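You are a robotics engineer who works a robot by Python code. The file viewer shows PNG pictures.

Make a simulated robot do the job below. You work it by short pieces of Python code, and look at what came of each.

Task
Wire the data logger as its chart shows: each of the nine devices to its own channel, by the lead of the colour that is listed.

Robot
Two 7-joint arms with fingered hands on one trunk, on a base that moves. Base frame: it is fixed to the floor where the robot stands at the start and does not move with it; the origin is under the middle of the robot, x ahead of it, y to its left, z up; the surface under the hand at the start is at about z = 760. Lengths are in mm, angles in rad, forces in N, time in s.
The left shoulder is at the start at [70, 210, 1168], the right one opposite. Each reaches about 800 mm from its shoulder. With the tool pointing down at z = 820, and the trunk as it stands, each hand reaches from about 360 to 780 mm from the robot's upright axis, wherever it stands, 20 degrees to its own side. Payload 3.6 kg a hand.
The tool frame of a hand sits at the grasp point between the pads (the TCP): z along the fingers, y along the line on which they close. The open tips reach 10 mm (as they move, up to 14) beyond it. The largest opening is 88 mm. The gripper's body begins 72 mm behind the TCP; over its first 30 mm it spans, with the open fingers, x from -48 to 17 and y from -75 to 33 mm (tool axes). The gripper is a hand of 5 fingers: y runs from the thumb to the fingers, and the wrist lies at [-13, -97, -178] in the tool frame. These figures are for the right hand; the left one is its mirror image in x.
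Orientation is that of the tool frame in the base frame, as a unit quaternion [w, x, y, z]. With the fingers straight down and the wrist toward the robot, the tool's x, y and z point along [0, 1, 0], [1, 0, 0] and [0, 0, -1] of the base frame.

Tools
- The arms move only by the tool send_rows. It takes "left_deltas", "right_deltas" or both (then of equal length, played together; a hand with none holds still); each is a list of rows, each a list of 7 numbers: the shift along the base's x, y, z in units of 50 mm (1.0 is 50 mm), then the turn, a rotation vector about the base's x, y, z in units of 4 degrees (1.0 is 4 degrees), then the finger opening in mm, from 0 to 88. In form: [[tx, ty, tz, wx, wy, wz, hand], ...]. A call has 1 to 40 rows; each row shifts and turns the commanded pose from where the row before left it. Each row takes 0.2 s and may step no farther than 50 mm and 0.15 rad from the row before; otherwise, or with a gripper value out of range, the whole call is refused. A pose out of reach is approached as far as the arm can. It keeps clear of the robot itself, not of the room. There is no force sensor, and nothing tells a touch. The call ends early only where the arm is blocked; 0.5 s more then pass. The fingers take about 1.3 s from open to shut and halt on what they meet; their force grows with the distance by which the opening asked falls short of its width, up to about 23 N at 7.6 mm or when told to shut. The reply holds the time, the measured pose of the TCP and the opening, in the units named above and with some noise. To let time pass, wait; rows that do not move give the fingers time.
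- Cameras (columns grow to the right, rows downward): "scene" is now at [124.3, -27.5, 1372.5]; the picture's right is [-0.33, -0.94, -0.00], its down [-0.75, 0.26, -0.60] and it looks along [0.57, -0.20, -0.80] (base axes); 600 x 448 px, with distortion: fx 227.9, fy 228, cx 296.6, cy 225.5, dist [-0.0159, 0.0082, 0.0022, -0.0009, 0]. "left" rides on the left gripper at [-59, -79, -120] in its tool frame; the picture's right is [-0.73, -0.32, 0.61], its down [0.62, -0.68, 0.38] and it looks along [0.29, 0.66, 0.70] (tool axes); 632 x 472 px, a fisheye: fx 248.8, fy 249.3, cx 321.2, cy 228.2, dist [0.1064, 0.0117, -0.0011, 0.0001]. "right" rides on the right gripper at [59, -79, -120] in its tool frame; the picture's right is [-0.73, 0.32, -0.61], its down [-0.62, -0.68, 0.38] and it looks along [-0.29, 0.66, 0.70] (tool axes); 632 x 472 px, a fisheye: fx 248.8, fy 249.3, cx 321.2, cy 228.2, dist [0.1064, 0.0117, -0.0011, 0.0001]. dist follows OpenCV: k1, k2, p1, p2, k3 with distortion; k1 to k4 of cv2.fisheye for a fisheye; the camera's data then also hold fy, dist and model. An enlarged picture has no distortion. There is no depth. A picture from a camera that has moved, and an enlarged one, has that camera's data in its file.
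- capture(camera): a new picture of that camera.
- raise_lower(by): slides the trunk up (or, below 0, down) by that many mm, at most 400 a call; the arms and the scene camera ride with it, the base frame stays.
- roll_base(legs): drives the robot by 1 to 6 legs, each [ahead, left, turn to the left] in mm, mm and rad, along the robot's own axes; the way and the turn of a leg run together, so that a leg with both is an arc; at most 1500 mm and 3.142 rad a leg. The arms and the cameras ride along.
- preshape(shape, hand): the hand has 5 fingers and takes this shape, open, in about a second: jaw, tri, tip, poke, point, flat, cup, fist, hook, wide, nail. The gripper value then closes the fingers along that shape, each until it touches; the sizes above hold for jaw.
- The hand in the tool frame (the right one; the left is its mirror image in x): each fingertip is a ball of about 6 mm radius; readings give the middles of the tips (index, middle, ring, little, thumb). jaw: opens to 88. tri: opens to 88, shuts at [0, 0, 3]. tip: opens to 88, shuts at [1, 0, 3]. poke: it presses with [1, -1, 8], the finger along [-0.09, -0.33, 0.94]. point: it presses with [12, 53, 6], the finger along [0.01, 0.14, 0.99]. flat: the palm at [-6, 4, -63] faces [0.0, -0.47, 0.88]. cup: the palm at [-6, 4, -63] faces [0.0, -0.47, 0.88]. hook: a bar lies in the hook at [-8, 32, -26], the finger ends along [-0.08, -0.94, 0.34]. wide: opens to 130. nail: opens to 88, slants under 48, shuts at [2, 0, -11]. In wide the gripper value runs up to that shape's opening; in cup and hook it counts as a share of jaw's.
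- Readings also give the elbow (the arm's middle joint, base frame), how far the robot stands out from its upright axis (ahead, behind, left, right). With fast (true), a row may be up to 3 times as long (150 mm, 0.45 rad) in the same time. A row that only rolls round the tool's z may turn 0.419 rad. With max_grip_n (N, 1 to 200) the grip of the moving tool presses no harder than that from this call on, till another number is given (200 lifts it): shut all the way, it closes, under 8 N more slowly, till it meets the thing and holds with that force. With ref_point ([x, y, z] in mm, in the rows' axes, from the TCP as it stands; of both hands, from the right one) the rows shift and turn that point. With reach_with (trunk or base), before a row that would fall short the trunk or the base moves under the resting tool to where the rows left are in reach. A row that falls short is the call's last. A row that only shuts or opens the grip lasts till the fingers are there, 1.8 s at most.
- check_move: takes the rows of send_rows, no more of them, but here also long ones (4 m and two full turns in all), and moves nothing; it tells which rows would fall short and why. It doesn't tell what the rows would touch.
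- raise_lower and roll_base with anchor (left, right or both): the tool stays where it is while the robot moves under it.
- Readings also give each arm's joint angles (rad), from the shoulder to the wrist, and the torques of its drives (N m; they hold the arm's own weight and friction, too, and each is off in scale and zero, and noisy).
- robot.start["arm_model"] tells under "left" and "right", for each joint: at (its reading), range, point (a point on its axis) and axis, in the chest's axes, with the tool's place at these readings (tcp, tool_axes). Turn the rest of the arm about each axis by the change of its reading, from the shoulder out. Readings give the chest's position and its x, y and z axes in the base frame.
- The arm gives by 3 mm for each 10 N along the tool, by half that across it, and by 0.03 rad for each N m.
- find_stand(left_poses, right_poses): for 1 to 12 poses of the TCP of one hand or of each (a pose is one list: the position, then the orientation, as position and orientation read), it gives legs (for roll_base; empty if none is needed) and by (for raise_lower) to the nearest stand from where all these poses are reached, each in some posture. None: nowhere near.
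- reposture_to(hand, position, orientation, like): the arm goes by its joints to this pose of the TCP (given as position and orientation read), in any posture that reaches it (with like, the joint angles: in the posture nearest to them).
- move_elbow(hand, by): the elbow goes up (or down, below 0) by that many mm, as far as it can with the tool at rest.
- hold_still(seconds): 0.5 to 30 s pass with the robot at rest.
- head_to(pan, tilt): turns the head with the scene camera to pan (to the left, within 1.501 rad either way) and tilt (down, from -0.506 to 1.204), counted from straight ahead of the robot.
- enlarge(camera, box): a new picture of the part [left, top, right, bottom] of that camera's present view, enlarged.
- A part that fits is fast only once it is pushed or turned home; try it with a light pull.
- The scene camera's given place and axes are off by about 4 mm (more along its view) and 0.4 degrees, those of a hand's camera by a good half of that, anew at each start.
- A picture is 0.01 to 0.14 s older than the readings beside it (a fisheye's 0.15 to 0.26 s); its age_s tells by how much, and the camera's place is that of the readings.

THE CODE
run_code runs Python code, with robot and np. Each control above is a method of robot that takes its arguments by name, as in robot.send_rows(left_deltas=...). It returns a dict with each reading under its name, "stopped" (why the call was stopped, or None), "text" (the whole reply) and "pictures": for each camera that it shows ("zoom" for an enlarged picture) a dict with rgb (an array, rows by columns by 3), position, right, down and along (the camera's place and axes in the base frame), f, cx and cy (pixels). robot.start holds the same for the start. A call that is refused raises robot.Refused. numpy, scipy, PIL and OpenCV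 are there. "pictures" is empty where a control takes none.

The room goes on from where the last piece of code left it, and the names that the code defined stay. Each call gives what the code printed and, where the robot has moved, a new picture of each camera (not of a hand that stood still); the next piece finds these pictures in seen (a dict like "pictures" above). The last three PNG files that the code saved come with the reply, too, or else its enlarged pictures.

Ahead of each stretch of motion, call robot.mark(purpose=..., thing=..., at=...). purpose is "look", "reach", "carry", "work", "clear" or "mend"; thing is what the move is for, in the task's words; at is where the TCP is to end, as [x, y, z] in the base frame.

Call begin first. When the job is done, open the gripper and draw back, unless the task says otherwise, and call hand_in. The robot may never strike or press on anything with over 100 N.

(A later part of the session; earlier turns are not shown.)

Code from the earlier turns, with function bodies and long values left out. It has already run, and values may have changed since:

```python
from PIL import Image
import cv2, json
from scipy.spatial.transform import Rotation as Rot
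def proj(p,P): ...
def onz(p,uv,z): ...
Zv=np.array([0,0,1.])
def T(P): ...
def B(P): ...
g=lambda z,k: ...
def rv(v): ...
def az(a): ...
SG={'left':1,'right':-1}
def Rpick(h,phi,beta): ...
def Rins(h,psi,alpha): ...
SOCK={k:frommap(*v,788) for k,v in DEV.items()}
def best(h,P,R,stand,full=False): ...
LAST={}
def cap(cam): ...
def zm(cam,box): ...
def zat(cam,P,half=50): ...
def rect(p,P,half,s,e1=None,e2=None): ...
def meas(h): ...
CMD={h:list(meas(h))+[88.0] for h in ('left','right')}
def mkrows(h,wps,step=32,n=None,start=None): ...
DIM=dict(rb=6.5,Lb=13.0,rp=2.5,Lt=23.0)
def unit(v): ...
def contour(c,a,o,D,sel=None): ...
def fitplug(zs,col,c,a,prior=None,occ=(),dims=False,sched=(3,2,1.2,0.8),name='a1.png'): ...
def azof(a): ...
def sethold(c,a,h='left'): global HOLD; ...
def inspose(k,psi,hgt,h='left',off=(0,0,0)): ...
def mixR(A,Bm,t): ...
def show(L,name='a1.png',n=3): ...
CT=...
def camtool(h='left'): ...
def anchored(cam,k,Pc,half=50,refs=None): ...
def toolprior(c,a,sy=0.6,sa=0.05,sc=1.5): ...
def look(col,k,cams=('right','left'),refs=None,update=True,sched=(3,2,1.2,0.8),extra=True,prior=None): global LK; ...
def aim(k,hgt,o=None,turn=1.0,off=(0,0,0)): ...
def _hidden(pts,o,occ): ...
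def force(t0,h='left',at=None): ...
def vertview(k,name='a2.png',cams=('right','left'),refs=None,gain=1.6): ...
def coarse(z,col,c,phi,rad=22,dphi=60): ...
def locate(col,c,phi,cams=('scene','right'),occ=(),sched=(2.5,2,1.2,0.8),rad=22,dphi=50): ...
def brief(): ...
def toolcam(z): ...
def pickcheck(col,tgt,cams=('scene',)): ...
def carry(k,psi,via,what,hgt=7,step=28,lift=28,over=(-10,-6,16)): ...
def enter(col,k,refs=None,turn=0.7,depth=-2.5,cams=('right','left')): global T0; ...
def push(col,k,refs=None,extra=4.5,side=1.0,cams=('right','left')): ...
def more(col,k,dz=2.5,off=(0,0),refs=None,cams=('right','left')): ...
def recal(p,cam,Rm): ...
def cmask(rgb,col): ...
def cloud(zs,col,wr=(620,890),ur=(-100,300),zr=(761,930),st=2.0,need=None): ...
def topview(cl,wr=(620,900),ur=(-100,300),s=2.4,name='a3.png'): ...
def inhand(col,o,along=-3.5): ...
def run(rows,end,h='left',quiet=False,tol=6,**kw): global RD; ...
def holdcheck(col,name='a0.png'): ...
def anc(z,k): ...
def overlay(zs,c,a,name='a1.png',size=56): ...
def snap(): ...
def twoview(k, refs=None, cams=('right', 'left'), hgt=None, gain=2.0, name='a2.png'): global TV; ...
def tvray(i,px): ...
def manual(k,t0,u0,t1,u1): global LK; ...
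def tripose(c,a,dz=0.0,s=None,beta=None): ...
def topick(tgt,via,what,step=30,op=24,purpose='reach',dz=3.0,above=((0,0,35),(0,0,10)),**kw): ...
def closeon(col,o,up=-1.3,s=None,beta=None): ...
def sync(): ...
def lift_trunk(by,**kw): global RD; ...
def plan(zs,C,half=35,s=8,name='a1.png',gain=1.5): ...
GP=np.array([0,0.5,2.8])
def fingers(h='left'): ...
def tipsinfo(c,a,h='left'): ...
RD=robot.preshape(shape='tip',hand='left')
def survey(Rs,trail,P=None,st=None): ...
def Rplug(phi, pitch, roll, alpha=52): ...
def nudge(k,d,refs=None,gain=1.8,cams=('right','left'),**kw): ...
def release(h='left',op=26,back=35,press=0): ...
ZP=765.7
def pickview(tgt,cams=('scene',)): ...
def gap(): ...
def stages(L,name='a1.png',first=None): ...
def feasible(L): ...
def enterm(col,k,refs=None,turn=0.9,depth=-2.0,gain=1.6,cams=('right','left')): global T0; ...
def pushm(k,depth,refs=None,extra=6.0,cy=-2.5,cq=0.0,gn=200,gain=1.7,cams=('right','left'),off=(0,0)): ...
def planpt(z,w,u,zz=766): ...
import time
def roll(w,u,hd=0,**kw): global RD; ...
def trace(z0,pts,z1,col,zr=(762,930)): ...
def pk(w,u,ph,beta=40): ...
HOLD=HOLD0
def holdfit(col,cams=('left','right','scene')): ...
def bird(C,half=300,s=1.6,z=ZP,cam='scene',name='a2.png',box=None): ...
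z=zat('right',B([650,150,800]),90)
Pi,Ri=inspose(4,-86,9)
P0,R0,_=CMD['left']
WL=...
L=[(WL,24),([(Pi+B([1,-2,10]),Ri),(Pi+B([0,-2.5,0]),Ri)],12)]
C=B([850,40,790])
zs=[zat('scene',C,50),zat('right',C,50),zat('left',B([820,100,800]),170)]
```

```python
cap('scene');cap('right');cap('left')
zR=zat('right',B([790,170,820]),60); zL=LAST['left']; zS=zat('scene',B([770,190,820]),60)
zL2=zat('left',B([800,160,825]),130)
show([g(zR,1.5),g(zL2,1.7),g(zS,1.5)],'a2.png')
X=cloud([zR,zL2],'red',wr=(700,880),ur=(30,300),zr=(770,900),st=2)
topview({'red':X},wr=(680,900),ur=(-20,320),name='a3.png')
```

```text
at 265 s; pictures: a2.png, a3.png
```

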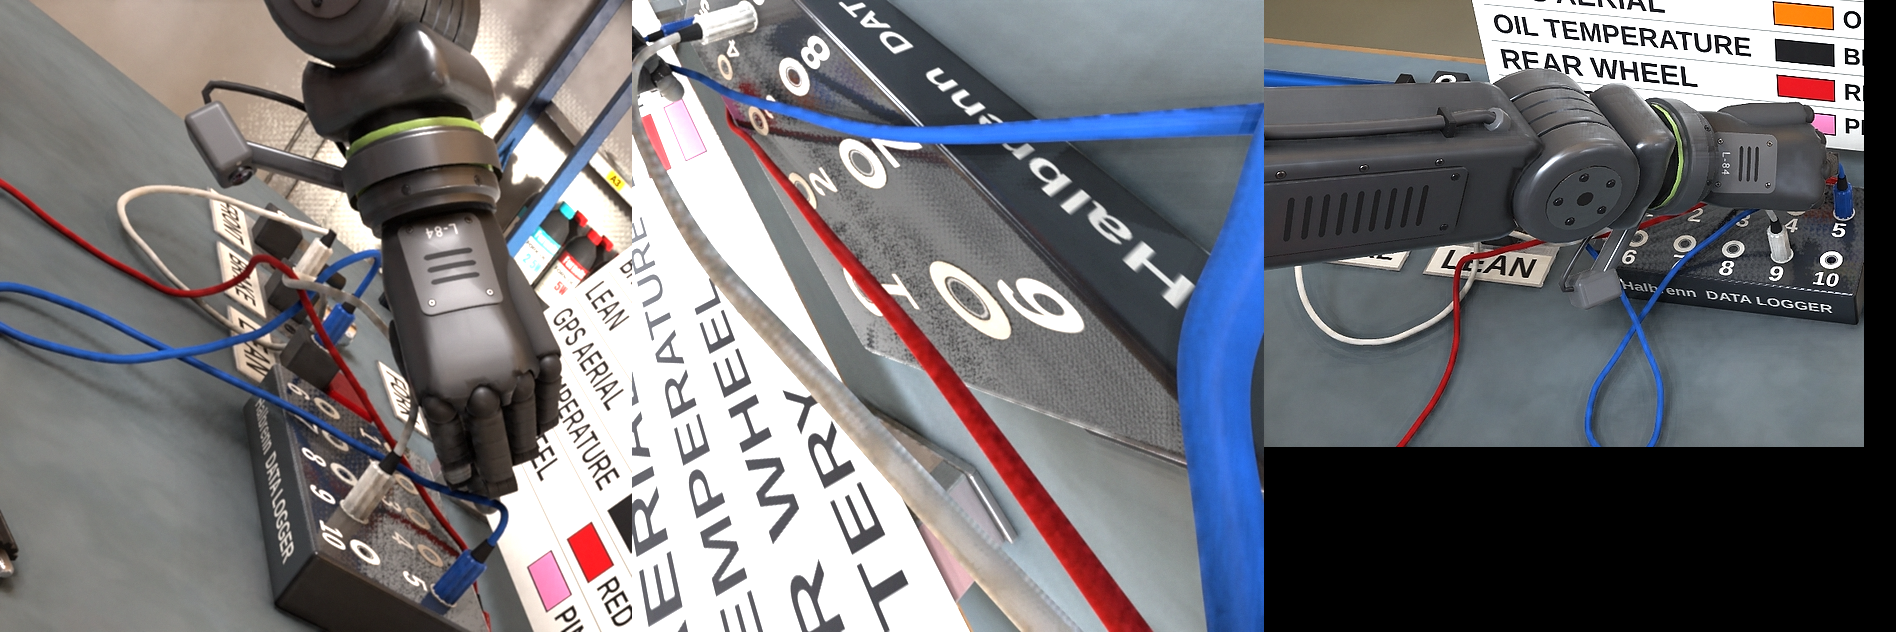

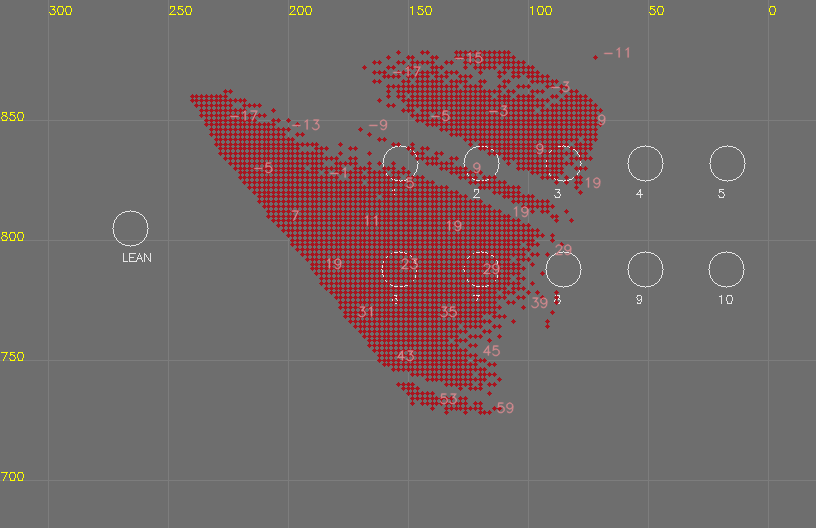

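```python
pts=[(436,207),(410,212),(386,219),(276,241),(250,247),(226,252),(200,257),(190,275),(189,310),(184,370)]
trace(zS,pts,zR,'red',zr=(762,900)); print(); trace(zS,pts[:5],zL2,'red',zr=(790,900))
print(T(onz(zS,(436,207),800)))
zs=[zat('right',B([865,15,775]),22)]; show([g(zs[0],1.6)],'a2.png')
```

```text
(436, 207) [[805.0, 110.0, 814.0]]
(410, 212) [[798.0, 126.0, 814.0]]
(386, 219) [[790.0, 141.0, 812.0]]
(276, 241) [[747.0, 197.0, 830.0]]
(250, 247) [[744.0, 215.0, 824.0]]
(226, 252) [[744.0, 234.0, 816.0]]
(200, 257) [[750.0, 260.0, 800.0]]
(190, 275) [[748.0, 273.0, 780.0]]
(189, 310) [[731.0, 273.0, 762.0]]
(184, 370) []

(436, 207) [[803.0, 109.0, 816.0], [764.0, 91.0, 859.0]]
(410, 212) [[795.0, 125.0, 816.0]]
(386, 219) [[784.0, 138.0, 819.0]]
(276, 241) []
(250, 247) []
[816.5 115.6 800. ]
at 267 s; pictures: a2.png
```

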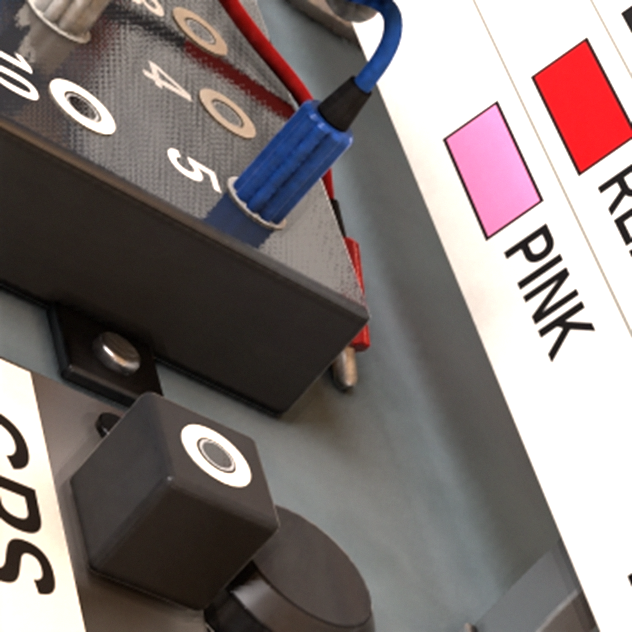

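```python
P0,R0,_=CMD['left']; Rc=Rpick('left',-70-13.9,18); Pc=B([792,133,895])
print(best('left',Pc,Rc,(182,-133,0,1160))[0],best('left',Pc-[0,0,70],Rc,(182,-133,0,1160))[0])
WL=[(P0+B([-6,0,35]),R0,8),(B([808,70,905]),mixR(R0,Rc,0.15),24),(B([795,115,915]),mixR(R0,Rc,0.7),30),(Pc,Rc,30)]
assert feasible([(WL,30)])
robot.mark(purpose='mend',thing='red lead, fallen behind the logger',at=[float(x) for x in Pc-[0,0,70]])
rows,e=mkrows('left',WL,30); run(rows,e)
time.sleep(0.5);cap('scene');cap('right');cap('left'); C=B([795,130,825])
zR=zat('right',C,50); zS=zat('scene',C,50); zL2=zat('left',C,110)
show([g(zR,1.5),g(zL2,1.5),g(zS,1.5)],'a2.png')
cl={c:cloud([zR,zL2,zS],c,wr=(720,870),ur=(30,240),zr=(790,900),st=1.5) for c in ('red','blue','white')}
topview(cl,wr=(700,880),ur=(0,260),s=3,name='a3.png')
```

```text
0.6412342483279914 0.7135671270155384
left T [791.9 134.8 896.3] err(T) [-0.1  1.8  1.3] rot [ 1.4 -1.4 -7.4] grip 29.2 q [1.0, 0.98, -1.1, 1.7, 0.82, -1.02, 1.21] t 275.4 chest z 1155.6
at 275 s; pictures: scene, left, a2.png, a3.png
```

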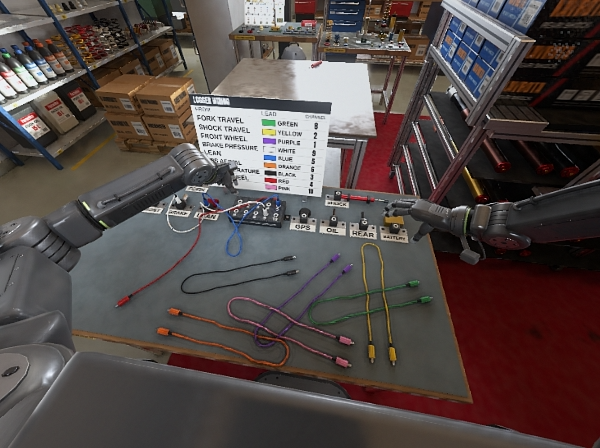

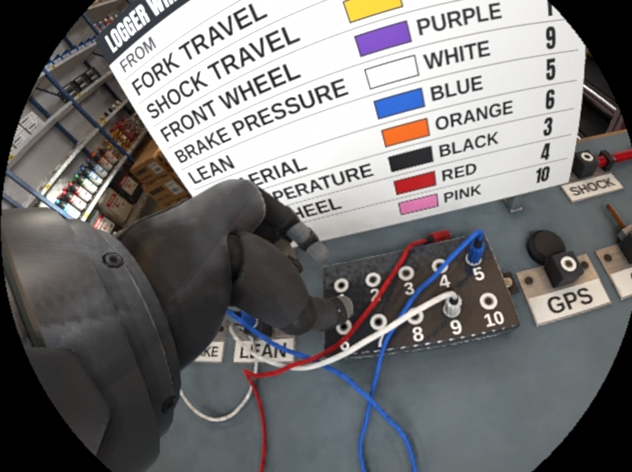

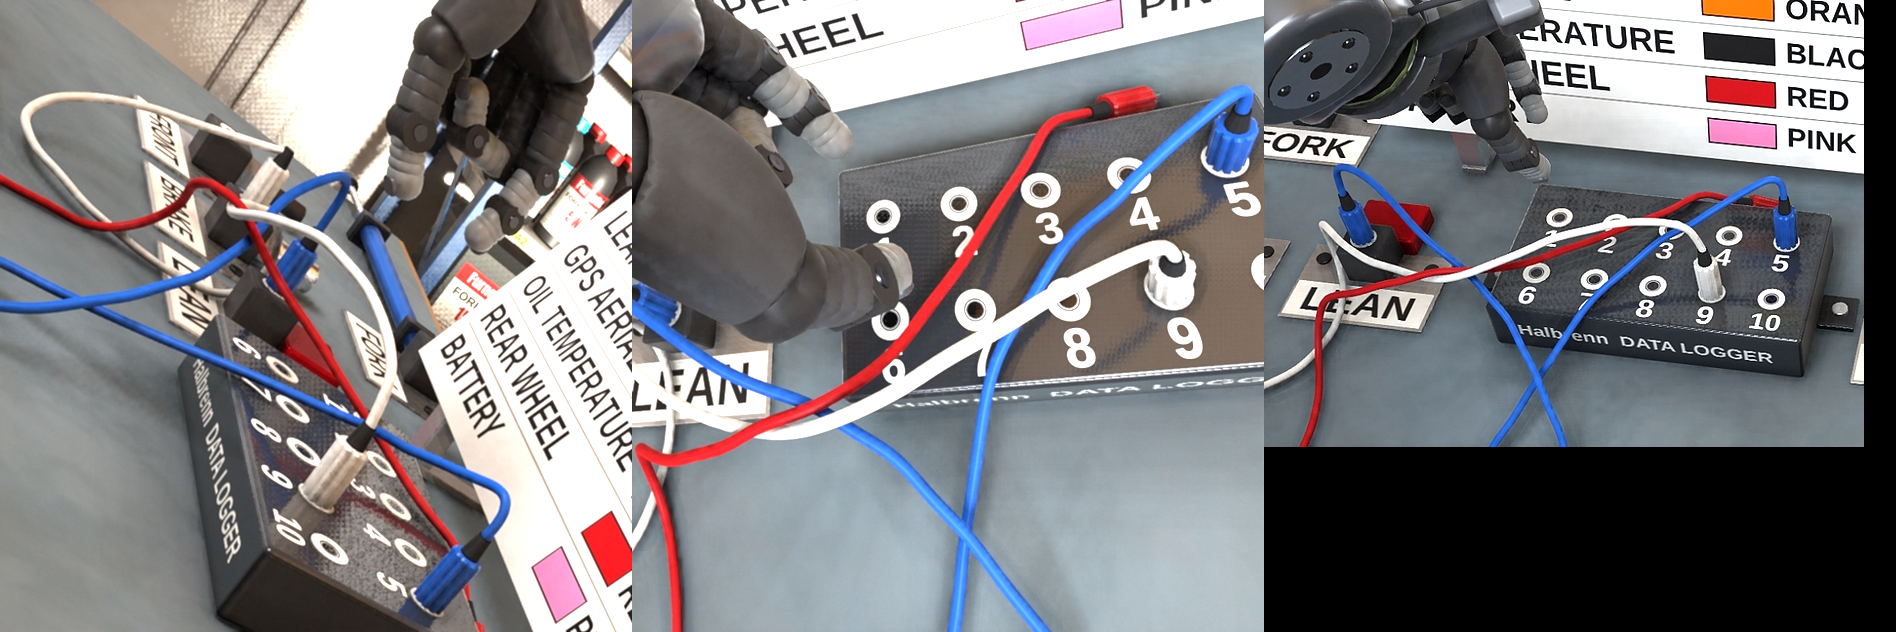

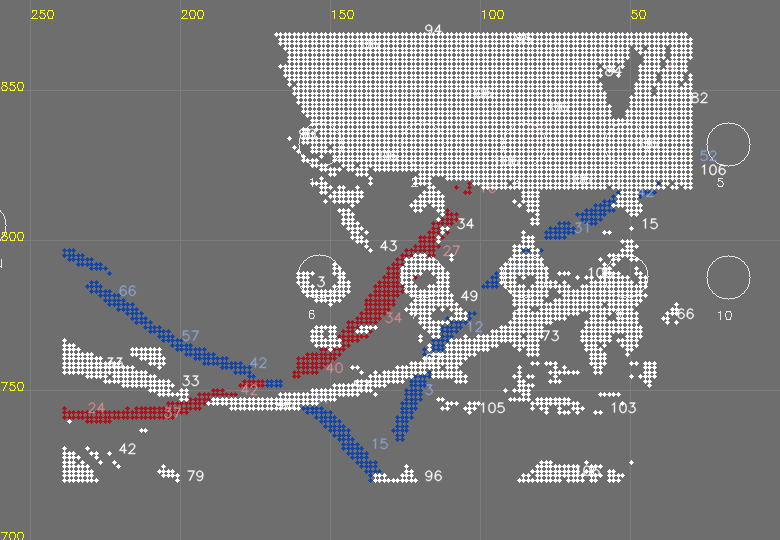

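```python
X=cl['red']; X=X[(X[:,0]>795)&(X[:,0]<840)&(X[:,1]>80)]
for w in range(795,840,5):
    m=X[(X[:,0]>=w)&(X[:,0]<w+5)]
    if len(m): print(m.mean(0).round(1),len(m))
m=X[(X[:,0]>=812)&(X[:,0]<=824)].mean(0); print(m)
Rc=Rpick('left',-52-13.9,15); Xc=B(m); Pc=Xc-Rc@np.array([0,0.3,1.3])
WL=[(Pc+B([-2,4,35]),Rc,23),(Pc+[0,0,8],Rc,22)]
assert feasible([(WL,30),([(Pc,Rc,22)],5)])
rows,e=mkrows('left',WL,22); r2,e=mkrows('left',[(Pc,Rc,22)],5,start=e); run(rows+r2,e)
time.sleep(0.3);cap('scene');cap('right');cap('left')
zR=zat('right',Xc,25); zS=zat('scene',Xc,50); zL2=toolcam(zat('left',Xc,55))
show([g(zR,1.5),g(zL2,1.5),g(zS,1.5)],'a2.png')
X2=cloud([zR,zL2],'red',wr=(805,830),ur=(90,120),zr=(800,830),st=1)
P,R=meas('left'); Y=(B(X2)-P)@R; print('cable in tool',[Y[np.abs(Y[:,0]-x)<1].mean(0).round(1) for x in (-6,0,6) if (np.abs(Y[:,0]-x)<1).any()])
```

```text
[797.8 118.3 815.7] 49
[802.4 114.5 814.5] 33
[806.8 111.2 813.2] 30
[810.  111.  811.8] 2
[817.  104.5 807.8] 6
[828.5  95.  806.5] 17
[832.7  93.2 803.6] 37
[837.   89.9 802.1] 40
[817.  104.5 807.8]
left T [815.8 103.  811.1] err(T) [-0.7 -1.6  2.1] rot [1.6 2.6 0.2] grip 23.4 q [0.94, 0.72, -1.18, 1.48, 0.48, -1.17, 1.61] t 277.8 chest z 1156.0 
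cable in tool [array([-6.1,  3. ,  6.2]), array([-0. , -1.9, -1.2])]
at 278 s; pictures: scene, left, a2.png
```

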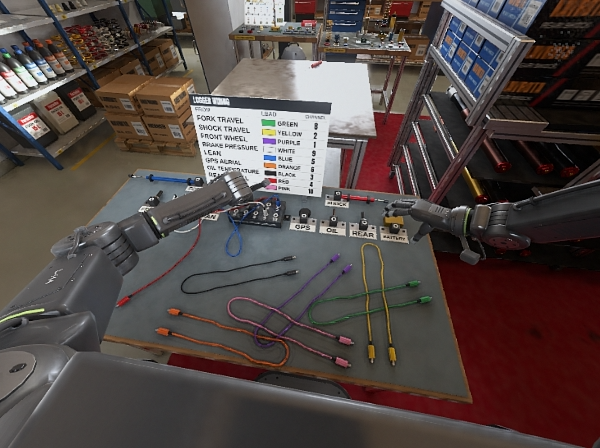

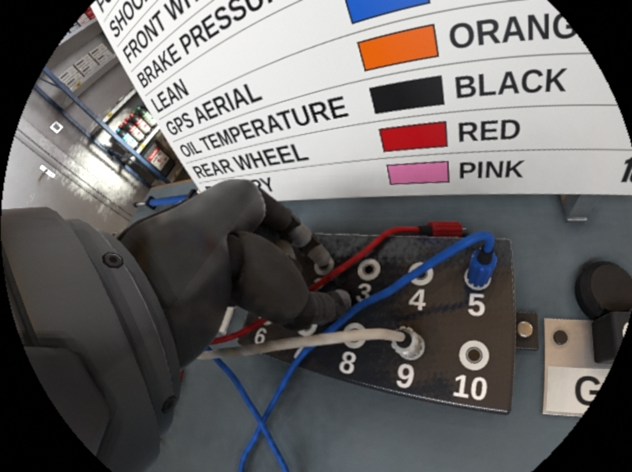

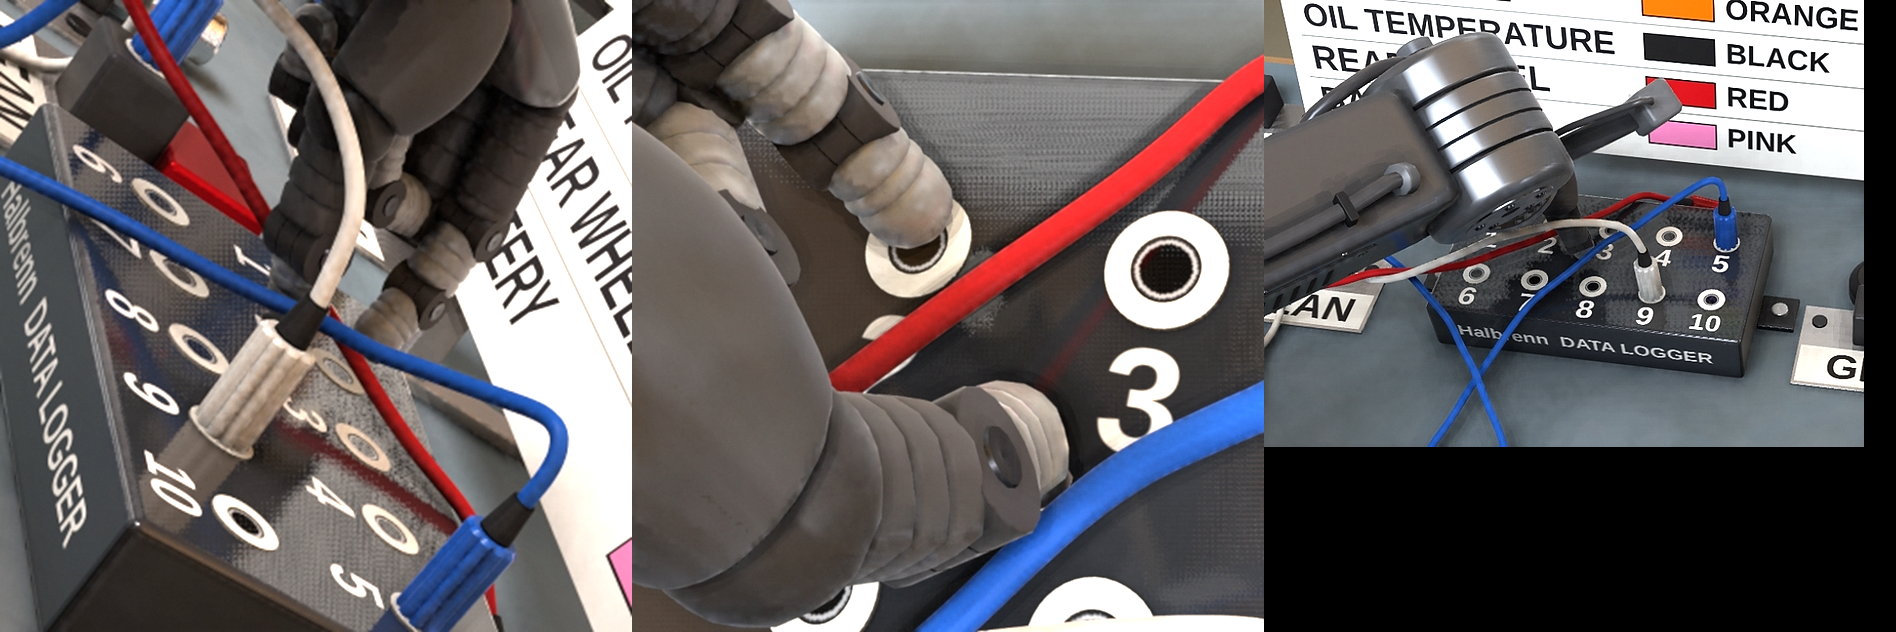

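```python
P0,R0,_=CMD['left']
run([[0,0,0,0,0,0,0.]]*2,(P0,R0,0.),max_grip_n=12); print(gap()); s0=snap()
rows,e=mkrows('left',[(P0+B([2,-2,45]),R0),(P0+B([-5,0,115]),R0)],20); run(rows,e); print(gap()); s1=snap()
time.sleep(0.5);cap('scene');cap('right'); C=B([830,60,880])
show([s0,s1,g(zat('right',C,60),1.4)],'a2.png')
```

```text
left T [815.8 103.1 811.1] err(T) [-0.7 -1.5  2.1] rot [1.6 2.6 0.2] grip 0.0 q [0.94, 0.72, -1.18, 1.48, 0.48, -1.17, 1.61] t 279.7 chest z 1156.0 
11.9
left T [811.  105.1 925.8] err(T) [-0.6  0.5  1.8] rot [1.6 2.6 0.2] grip 0.0 q [1.24, 0.83, -1.3, 1.66, 0.71, -1.34, 1.62] t 281.8 chest z 1155.5 
11.9
at 284 s; pictures: scene, left, a2.png
```

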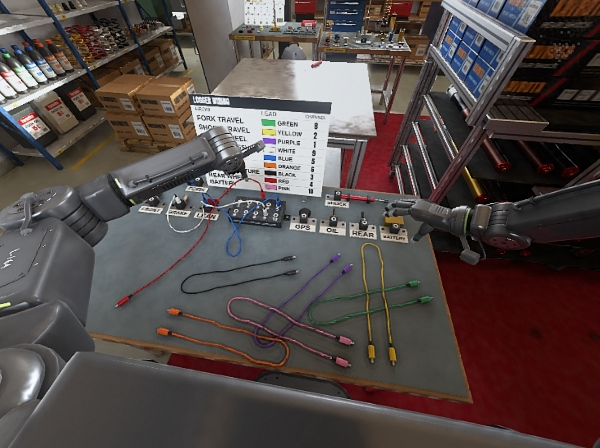

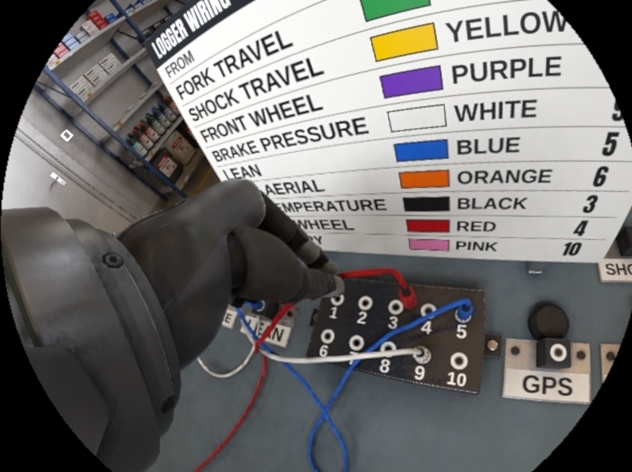

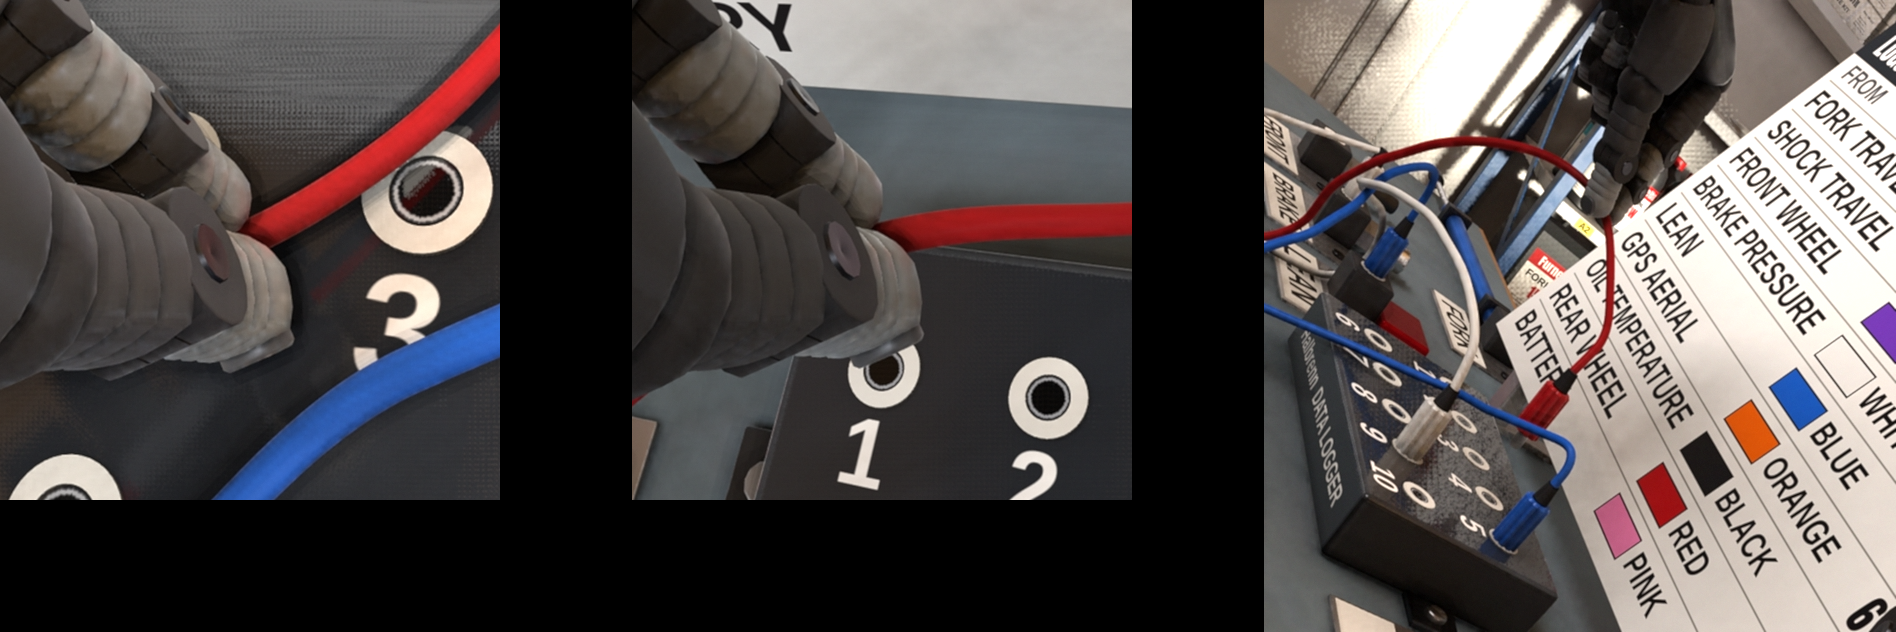

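```python
P0,R0,_=CMD['left']; R1=Rpick('left',-80-13.9,22)
WL=[(B([795,112,965]),R0),(B([720,165,965]),mixR(R0,R1,0.5)),(B([625,215,915]),R1),(B([598,226,862]),R1)]
WL2=[(B([594,245,825]),R1),(B([588,280,795]),R1),(B([583,305,778]),R1)]
assert feasible([(WL,30),(WL2,20)])
robot.mark(purpose='mend',thing='red lead, laid on the open bench',at=[float(x) for x in WL2[-1][0]])
rows,e=mkrows('left',WL,28); r2,e=mkrows('left',WL2,16,start=e); run(rows+r2,e); print(gap())
time.sleep(0.3); bird((600,330),half=250,s=1.6,name='a1.png')
```

```text
left T [582.2 305.  779.6] err(T) [-0.8 -0.   1.6] rot [1.1 0.  1.8] grip 0.0 q [0.94, 1.63, -1.71, 1.8, 1.82, -0.09, 0.13] t 290.4 chest z 1153.1 
11.9
at 290 s; pictures: scene, left, a1.png
```

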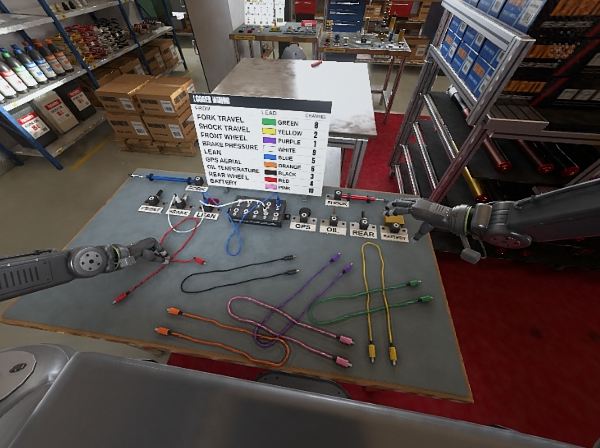

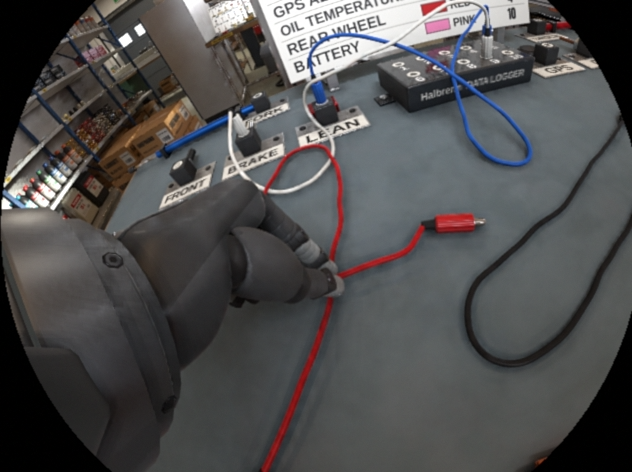

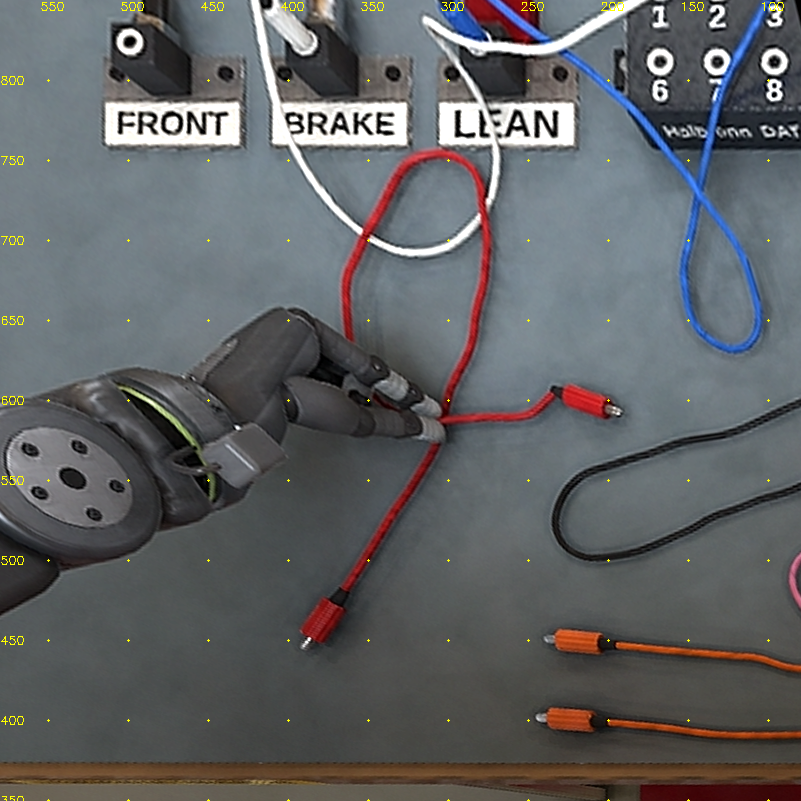

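```python
P0,R0,_=CMD['left']
tgt=dict(c=B([600,214,ZP]),a=az(-112-13.9)); Pp,Rp=tripose(tgt['c'],tgt['a'],dz=3,beta=36)
robot.mark(purpose='mend',thing='red plug, fresh grasp',at=[float(x) for x in Pp])
run([[0,0,-0.06,0,0,0,20.]],(P0-[0,0,3],R0,20.),quiet=True)
WL=[(P0+B([2,-8,25]),mixR(R0,Rp,0.1),24),(Pp+B([3,10,32]),Rp,24)]
assert feasible([(WL,30),([(Pp,Rp,24)],10)])
rows,e=mkrows('left',WL,22); run(rows,e); time.sleep(0.4)
o=locate('red',tgt['c'],-112-13.9,cams=('scene','left'))
bird((600,260),half=180,s=2,name='a2.png')
```

```text
left T [604.1 228.9 803.8] err(T) [-0.2  0.4  0.8] rot [-1.8  0.8 -0.8] grip 25.2 q [1.18, 1.42, -1.83, 1.53, 2.74, -0.7, -0.93] t 293.9 chest z 1156.3 
red [576.8 211.3 767.7] phi(table) 175.9 38 0.76
at 294 s; pictures: scene, left, a1.png, a2.png
```

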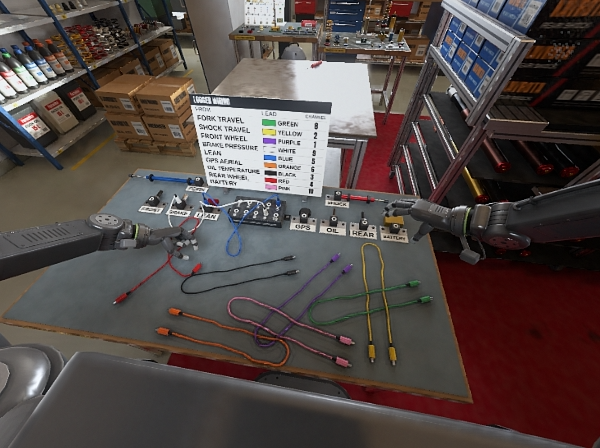

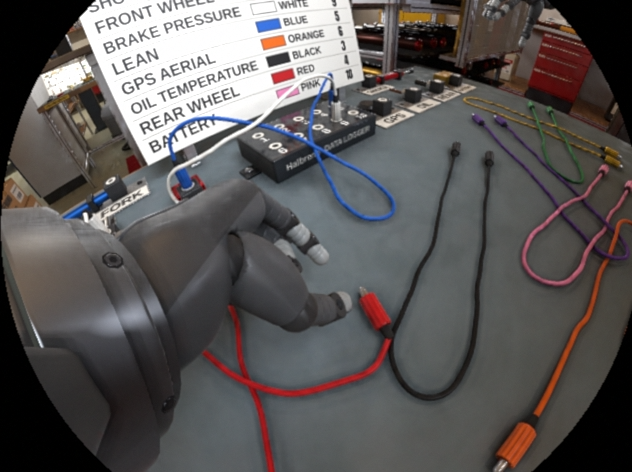

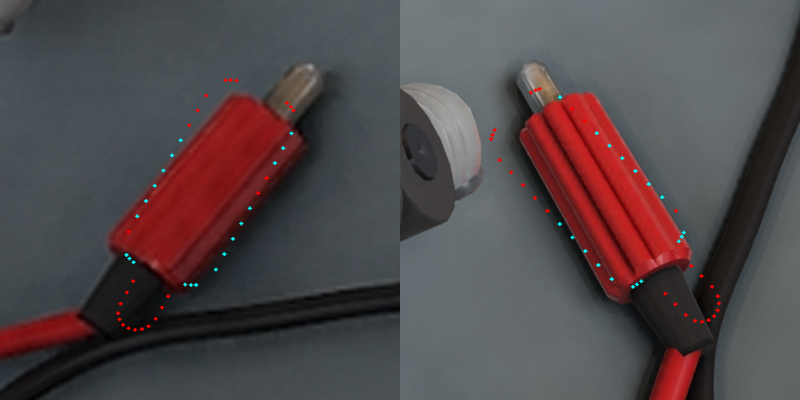

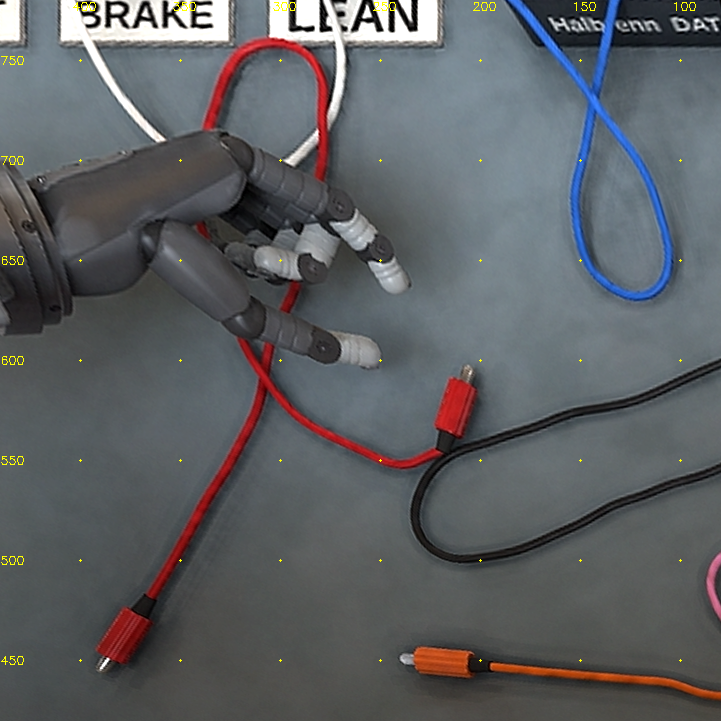

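```python
o=locate('red',B([577,210,0]),-14-13.9,cams=('scene','left'),dphi=25)
def pickpose(c,a,beta=40,dz=0.,s=-3.,side=1,h='left'):
    # side +1: little-finger side low; -1: index side low
    p=az(azof(a)); b=np.radians(beta); z=np.sin(b)*p-np.cos(b)*Zv; y=az(azof(a)+90*SG[h]*side); R=np.c_[np.cross(y,z),y,z]
    X=c+s*p; X[2]=ZP+dz; return X-R@GP,R
def inspose2(k,psi,hgt,hold=None,off=(0,0,0)):
    c,a=hold or HOLD; y=az(psi-13.9); n=unit(np.array([0,1.,0])-a*a[1]); A=np.c_[a,n,np.cross(a,n)]; Wm=np.c_[-Zv,y,np.cross(-Zv,y)]; R=Wm@A.T
    return SOCK[k]+[0,0,hgt]+B(off)-R@(c+DIM['Lt']*a),R
ST=(182,-133,0,1156)
for b in (40,45,50,55): print(b,round(best('left',*pickpose(o['c'],o['a'],b,side=-1),ST)[0],2),round(best('left',*pickpose(o['c'],o['a'],b-10,side=1),ST)[0],2))
for al in (35,40,50):
    H=(np.array([1,0.5,5.]),np.array([np.sin(np.radians(al)),0,np.cos(np.radians(al))]))
    print(al,[(ps,round(best('left',*inspose2(4,ps,5,H),ST)[0],2)) for ps in (-40,-20,0,20,40,60)])
```

```text
red [574.2 210.6 768. ] phi(table) -18.8 64 0.98
40 0.77 0.14
45 0.77 0.25
50 0.76 0.29
55 0.73 0.31
35 [(-40, -9), (-20, np.float64(0.51)), (0, np.float64(0.9)), (20, np.float64(0.91)), (40, np.float64(0.6)), (60, np.float64(0.31))]
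40 [(-40, -9), (-20, np.float64(0.39)), (0, np.float64(0.86)), (20, np.float64(0.97)), (40, np.float64(0.63)), (60, np.float64(0.27))]
50 [(-40, -9), (-20, -9), (0, np.float64(0.75)), (20, np.float64(1.08)), (40, np.float64(0.72)), (60, np.float64(0.33))]
at 294 s; pictures: a1.png
```

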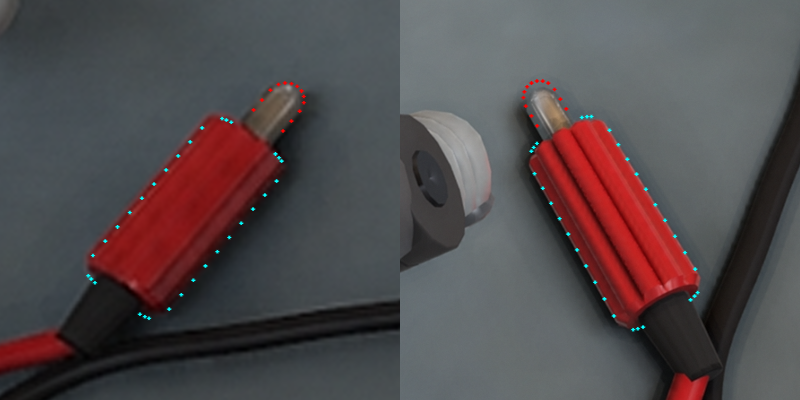

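```python
tgt=dict(c=B([575.5,210.3,ZP]),a=az(-18.5-13.9))
PK=dict(beta=53,side=-1,s=-2.5)
def topick2(tgt,via,what,op=23,step=32,dz=3.5,purpose='reach',above=((0,0,32),(0,0,10))):
    Pp,Rp=pickpose(tgt['c'],tgt['a'],dz=dz,**PK)
    WL=list(via)+[(Pp+B(d),Rp,op) for d in above]
    assert feasible([(WL,48),([(Pp,Rp,op)],48)])
    robot.mark(purpose=purpose,thing=what,at=[float(x) for x in Pp])
    rows,end=mkrows('left',WL,step); rows2,end=mkrows('left',[(Pp,Rp,op)],5,start=end); run(rows+rows2,end)
P0,R0,_=CMD['left']; Pp,Rp=pickpose(tgt['c'],tgt['a'],dz=3,**PK)
topick2(tgt,[(B([592,222,822]),mixR(R0,Rp,0.45),23)],'red plug, fresh grasp',op=22,purpose='mend',above=((0,0,36),(0,0,10)))
time.sleep(0.3); o=pickcheck('red',tgt,cams=('right',))
```

```text
left hand would fall short: row 14, 15, 16, 17, 18 (row 14: joint 3, 5 at its end (1 is at the shoulder); short by 3.0 mm and 0.07 rad; another posture of the arm reaches the last pose; with reach_with the robot looks for a place from which the rows are in reach)
left fingertips at the last pose, as now bent (base frame): [[597.0, 53.0, 770.0], [583.0, 87.0, 801.0], [587.0, 88.0, 816.0], [589.0, 88.0, 827.0], [616.0, 85.0, 770.0]]
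Traceback (most recent call last):
  File "code127", line 10, in <module>
    topick2(tgt,[(B([592,222,822]),mixR(R0,Rp,0.45),23)],'red plug, fresh grasp',op=22,purpose='mend',above=((0,0,36),(0,0,10)))
    ~~~~~~~^^^^^^^^^^^^^^^^^^^^^^^^^^^^^^^^^^^^^^^^^^^^^^^^^^^^^^^^^^^^^^^^^^^^^^^^^^^^^^^^^^^^^^^^^^^^^^^^^^^^^^^^^^^^^^^^^^^^^
  File "code127", line 6, in topick2
    assert feasible([(WL,48),([(Pp,Rp,op)],48)])
           ~~~~~~~~^^^^^^^^^^^^^^^^^^^^^^^^^^^^^
AssertionError
at 294 s; pictures: scene
```

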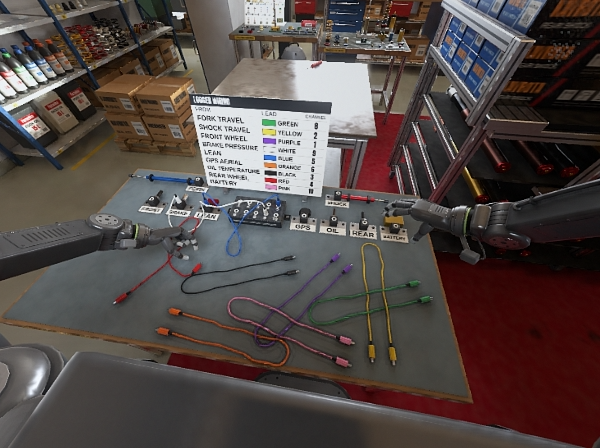

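```python
print(RD['left_joint angles'],best('left',Pp,Rp,ST)[1].round(2),best('left',*inspose2(4,10,5,(np.array([1,0.5,5.]),unit(np.array([.6,0,.8])))),ST)[1].round(2))
def Rg(psi,tilt):  # psi: table azimuth of thumb->index; tilt>0 index side low
    return Rins('left',psi-13.9,tilt)
def feas(WL,start=None):
    rows,end=mkrows('left',WL,48,start=start)
    while len(rows)>40:
        A=np.array(rows); rows=[]
        for i in range(0,len(A),2):
            b=A[i:i+2]; Rr=np.eye(3)
            for x in b: Rr=rv(x[3:6]*np.radians(4))@Rr
            rows.append([float(v) for v in np.r_[b[:,:3].sum(0),Rot.from_matrix(Rr).as_rotvec()/np.radians(4),b[-1,6]]])
    t=robot.check_move(left_deltas=rows)['text']; return 'every row' in t,t.split('\n')[0][:150]
for v in [[(-10,0),(-60,35)],[(0,-10),(-40,30)],[(-22,10),(-60,45)],[(-22,40)],[(10,-20),(-20,20)],[(-60,-30),(-100,0)]]:
    WL=[(B([595-10*i,222,825]),Rg(*x),23) for i,x in enumerate(v)]+[(Pp+[0,0,36],Rp,22),(Pp,Rp,22)]
    print(v,len(mkrows('left',WL,32)[0]),feas(WL))
```

```text
[1.176, 1.417, -1.834, 1.531, 2.744, -0.695, -0.932] [ 0.7  1.5 -1.6  1.7  0.   0.7 -0.3] [ 1.2  0.8 -1.6  1.3  1.2 -0.4  1.1]
[(-10, 0), (-60, 35)] 28 (True, 'every row is in reach')
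[(0, -10), (-40, 30)] 30 (True, 'every row is in reach')
[(-22, 10), (-60, 45)] 28 (True, 'every row is in reach')
[(-22, 40)] 30 (False, 'left hand would fall short: row 22 (row 22: joint 1 at its end (1 is at the shoulder); short by 7.0 mm and 0.0 rad; another posture of the arm reaches')
[(10, -20), (-20, 20)] 33 (True, 'every row is in reach')
[(-60, -30), (-100, 0)] 27 (False, 'left hand would fall short: row 18, 19, 20 (row 18: joint 5, 7 at its end (1 is at the shoulder); short by 3.0 mm and 0.07 rad; another posture of the')
at 294 s; pictures: scene
```

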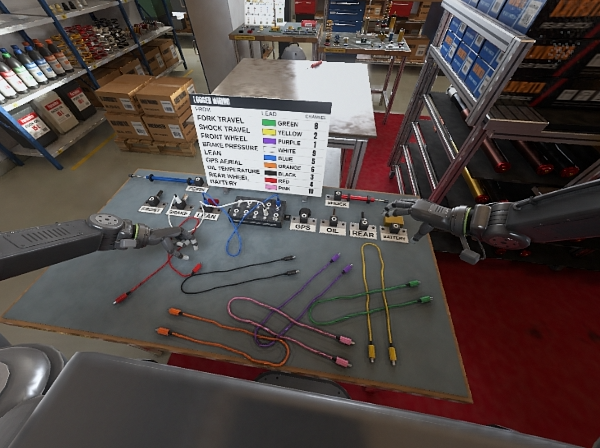

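```python
topick2(tgt,[(B([597,224,820]),Rg(-13,0),23),(B([586,220,822]),Rg(-60,35),23)],'red plug, fresh grasp',op=22,purpose='mend',above=((0,0,36),(0,0,10)))
time.sleep(0.3); o=pickcheck('red',tgt,cams=('right',))
```

```text
left T [570.1 212.7 770.5] err(T) [-1.1  0.4 -0.4] rot [-3.5 -0.3 -0.2] grip 22.8 q [0.94, 1.5, -1.84, 1.71, 0.08, 0.67, -0.39] t 300.1 chest z 1155.8 
[574.  214.9 764.3] phi -5.2 40 0.95
index along -4.9 across -19.4 up 4.4; thumb along 2.5 across 14.2 up 4.9
at 300 s; pictures: scene, left, a1.png
```

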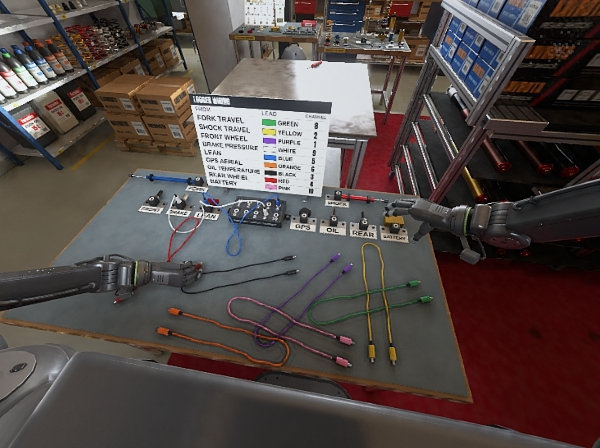

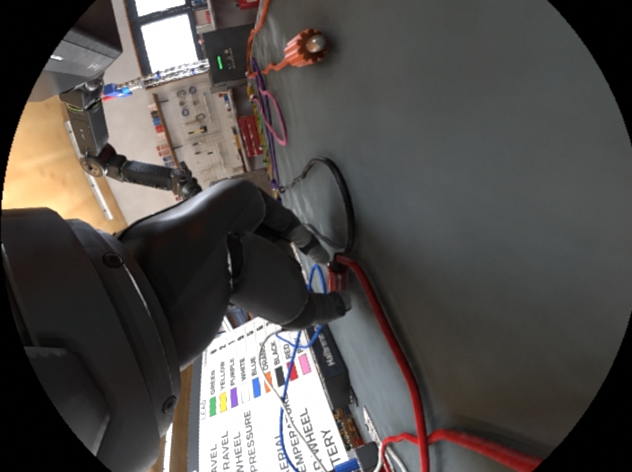

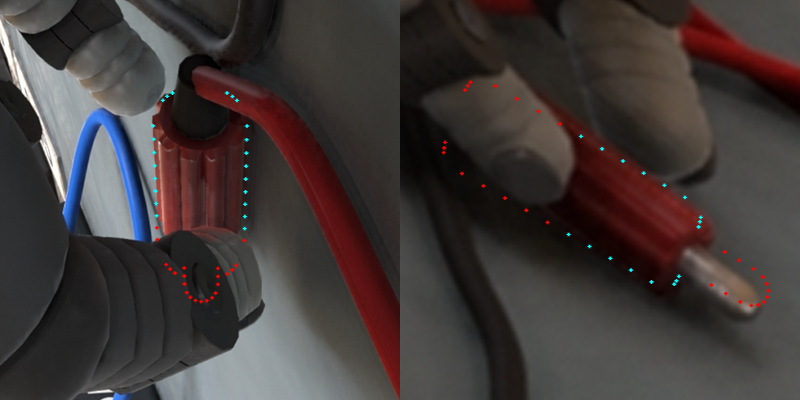

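```python
pickview(tgt,cams=('right','scene'))
```

```text
index along -3.2 across -16.2 up 2.9; thumb along -3.8 across 18.2 up 3.4
at 300 s; pictures: a1.png
```

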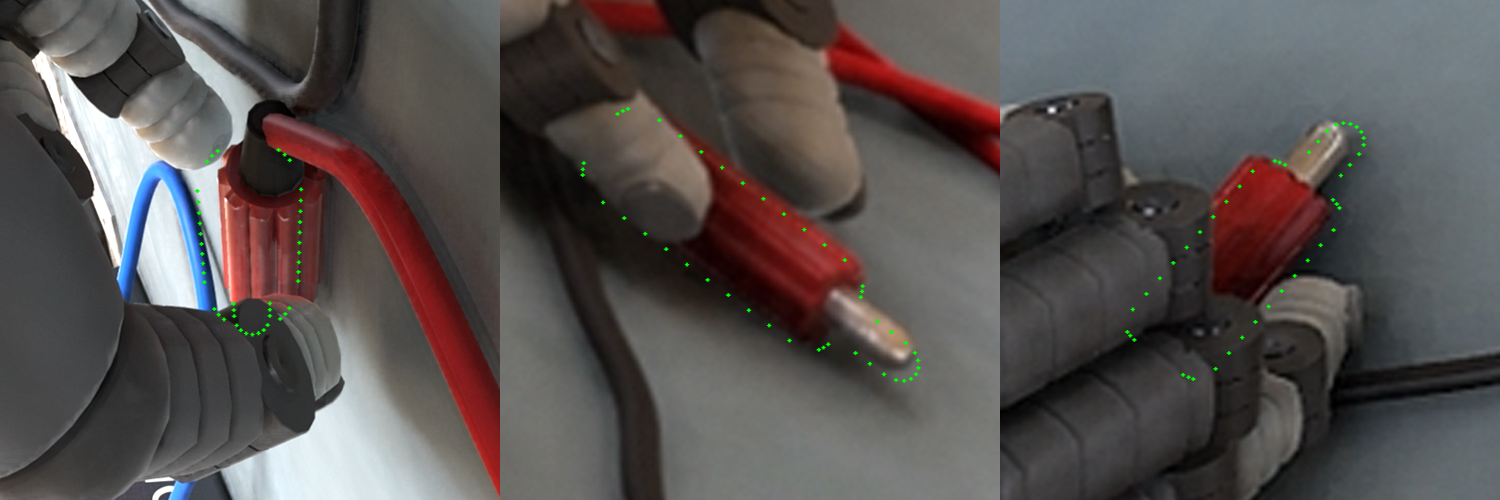

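```python
def tipover(cams=('left','right'),C=None,S=1.0,name='a2.png',gain=1.6,plug=None):
    P,R=meas('left'); ft=np.array(RD['left_fingertips']); C=P+R@GP if C is None else C; ims=[]
    for cam in cams:
        cap(cam); z=zat(cam,C,55 if cam=='left' else 50 if cam=='scene' else 20); z=toolcam(z) if cam=='left' else z
        px=z['f']/((C-z['position'])@z['along']); S=600/(px*60); ctr=proj(z,C)
        im=cv2.warpAffine(g(z,gain),np.array([[S,0,300-S*ctr[0]],[0,S,300-S*ctr[1]]]),(600,600),flags=cv2.INTER_CUBIC)
        for f in (ft[0],ft[4]):
            X=P+R@f; uv=(proj(z,X)-ctr)*S+300; r=6*z['f']/((X-z['position'])@z['along'])*S
            cv2.circle(im,(int(uv[0]*16),int(uv[1]*16)),int(r*16),(0,255,255),1,cv2.LINE_AA,4)
        if plug is not None:
            for uv in proj(z,contour(*plug,z['position'],DIM)[0]): cv2.circle(im,tuple(int(round(t*16)) for t in (uv-ctr)*S+300),22,(0,255,0),-1,cv2.LINE_AA,4)
        ims.append(im)
    show(ims,name)
tipover(('left','right','scene'),plug=(tgt['c'],tgt['a']))
print(CT['left'])
z=cap('left'); P,R=meas('left'); print(R.T@(z['position']-P), R.T@(toolcam(z)['position']-P))
```

```text
(array([ -59.2,  -79. , -120.4]), array([[-0.7,  0.6,  0.3],
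       [-0.3, -0.7,  0.7],
       [ 0.6,  0.4,  0.7]]))
[ -59.3  -79.3 -121.9] [ -60.4  -78.8 -120.9]
at 300 s; pictures: a2.png
```

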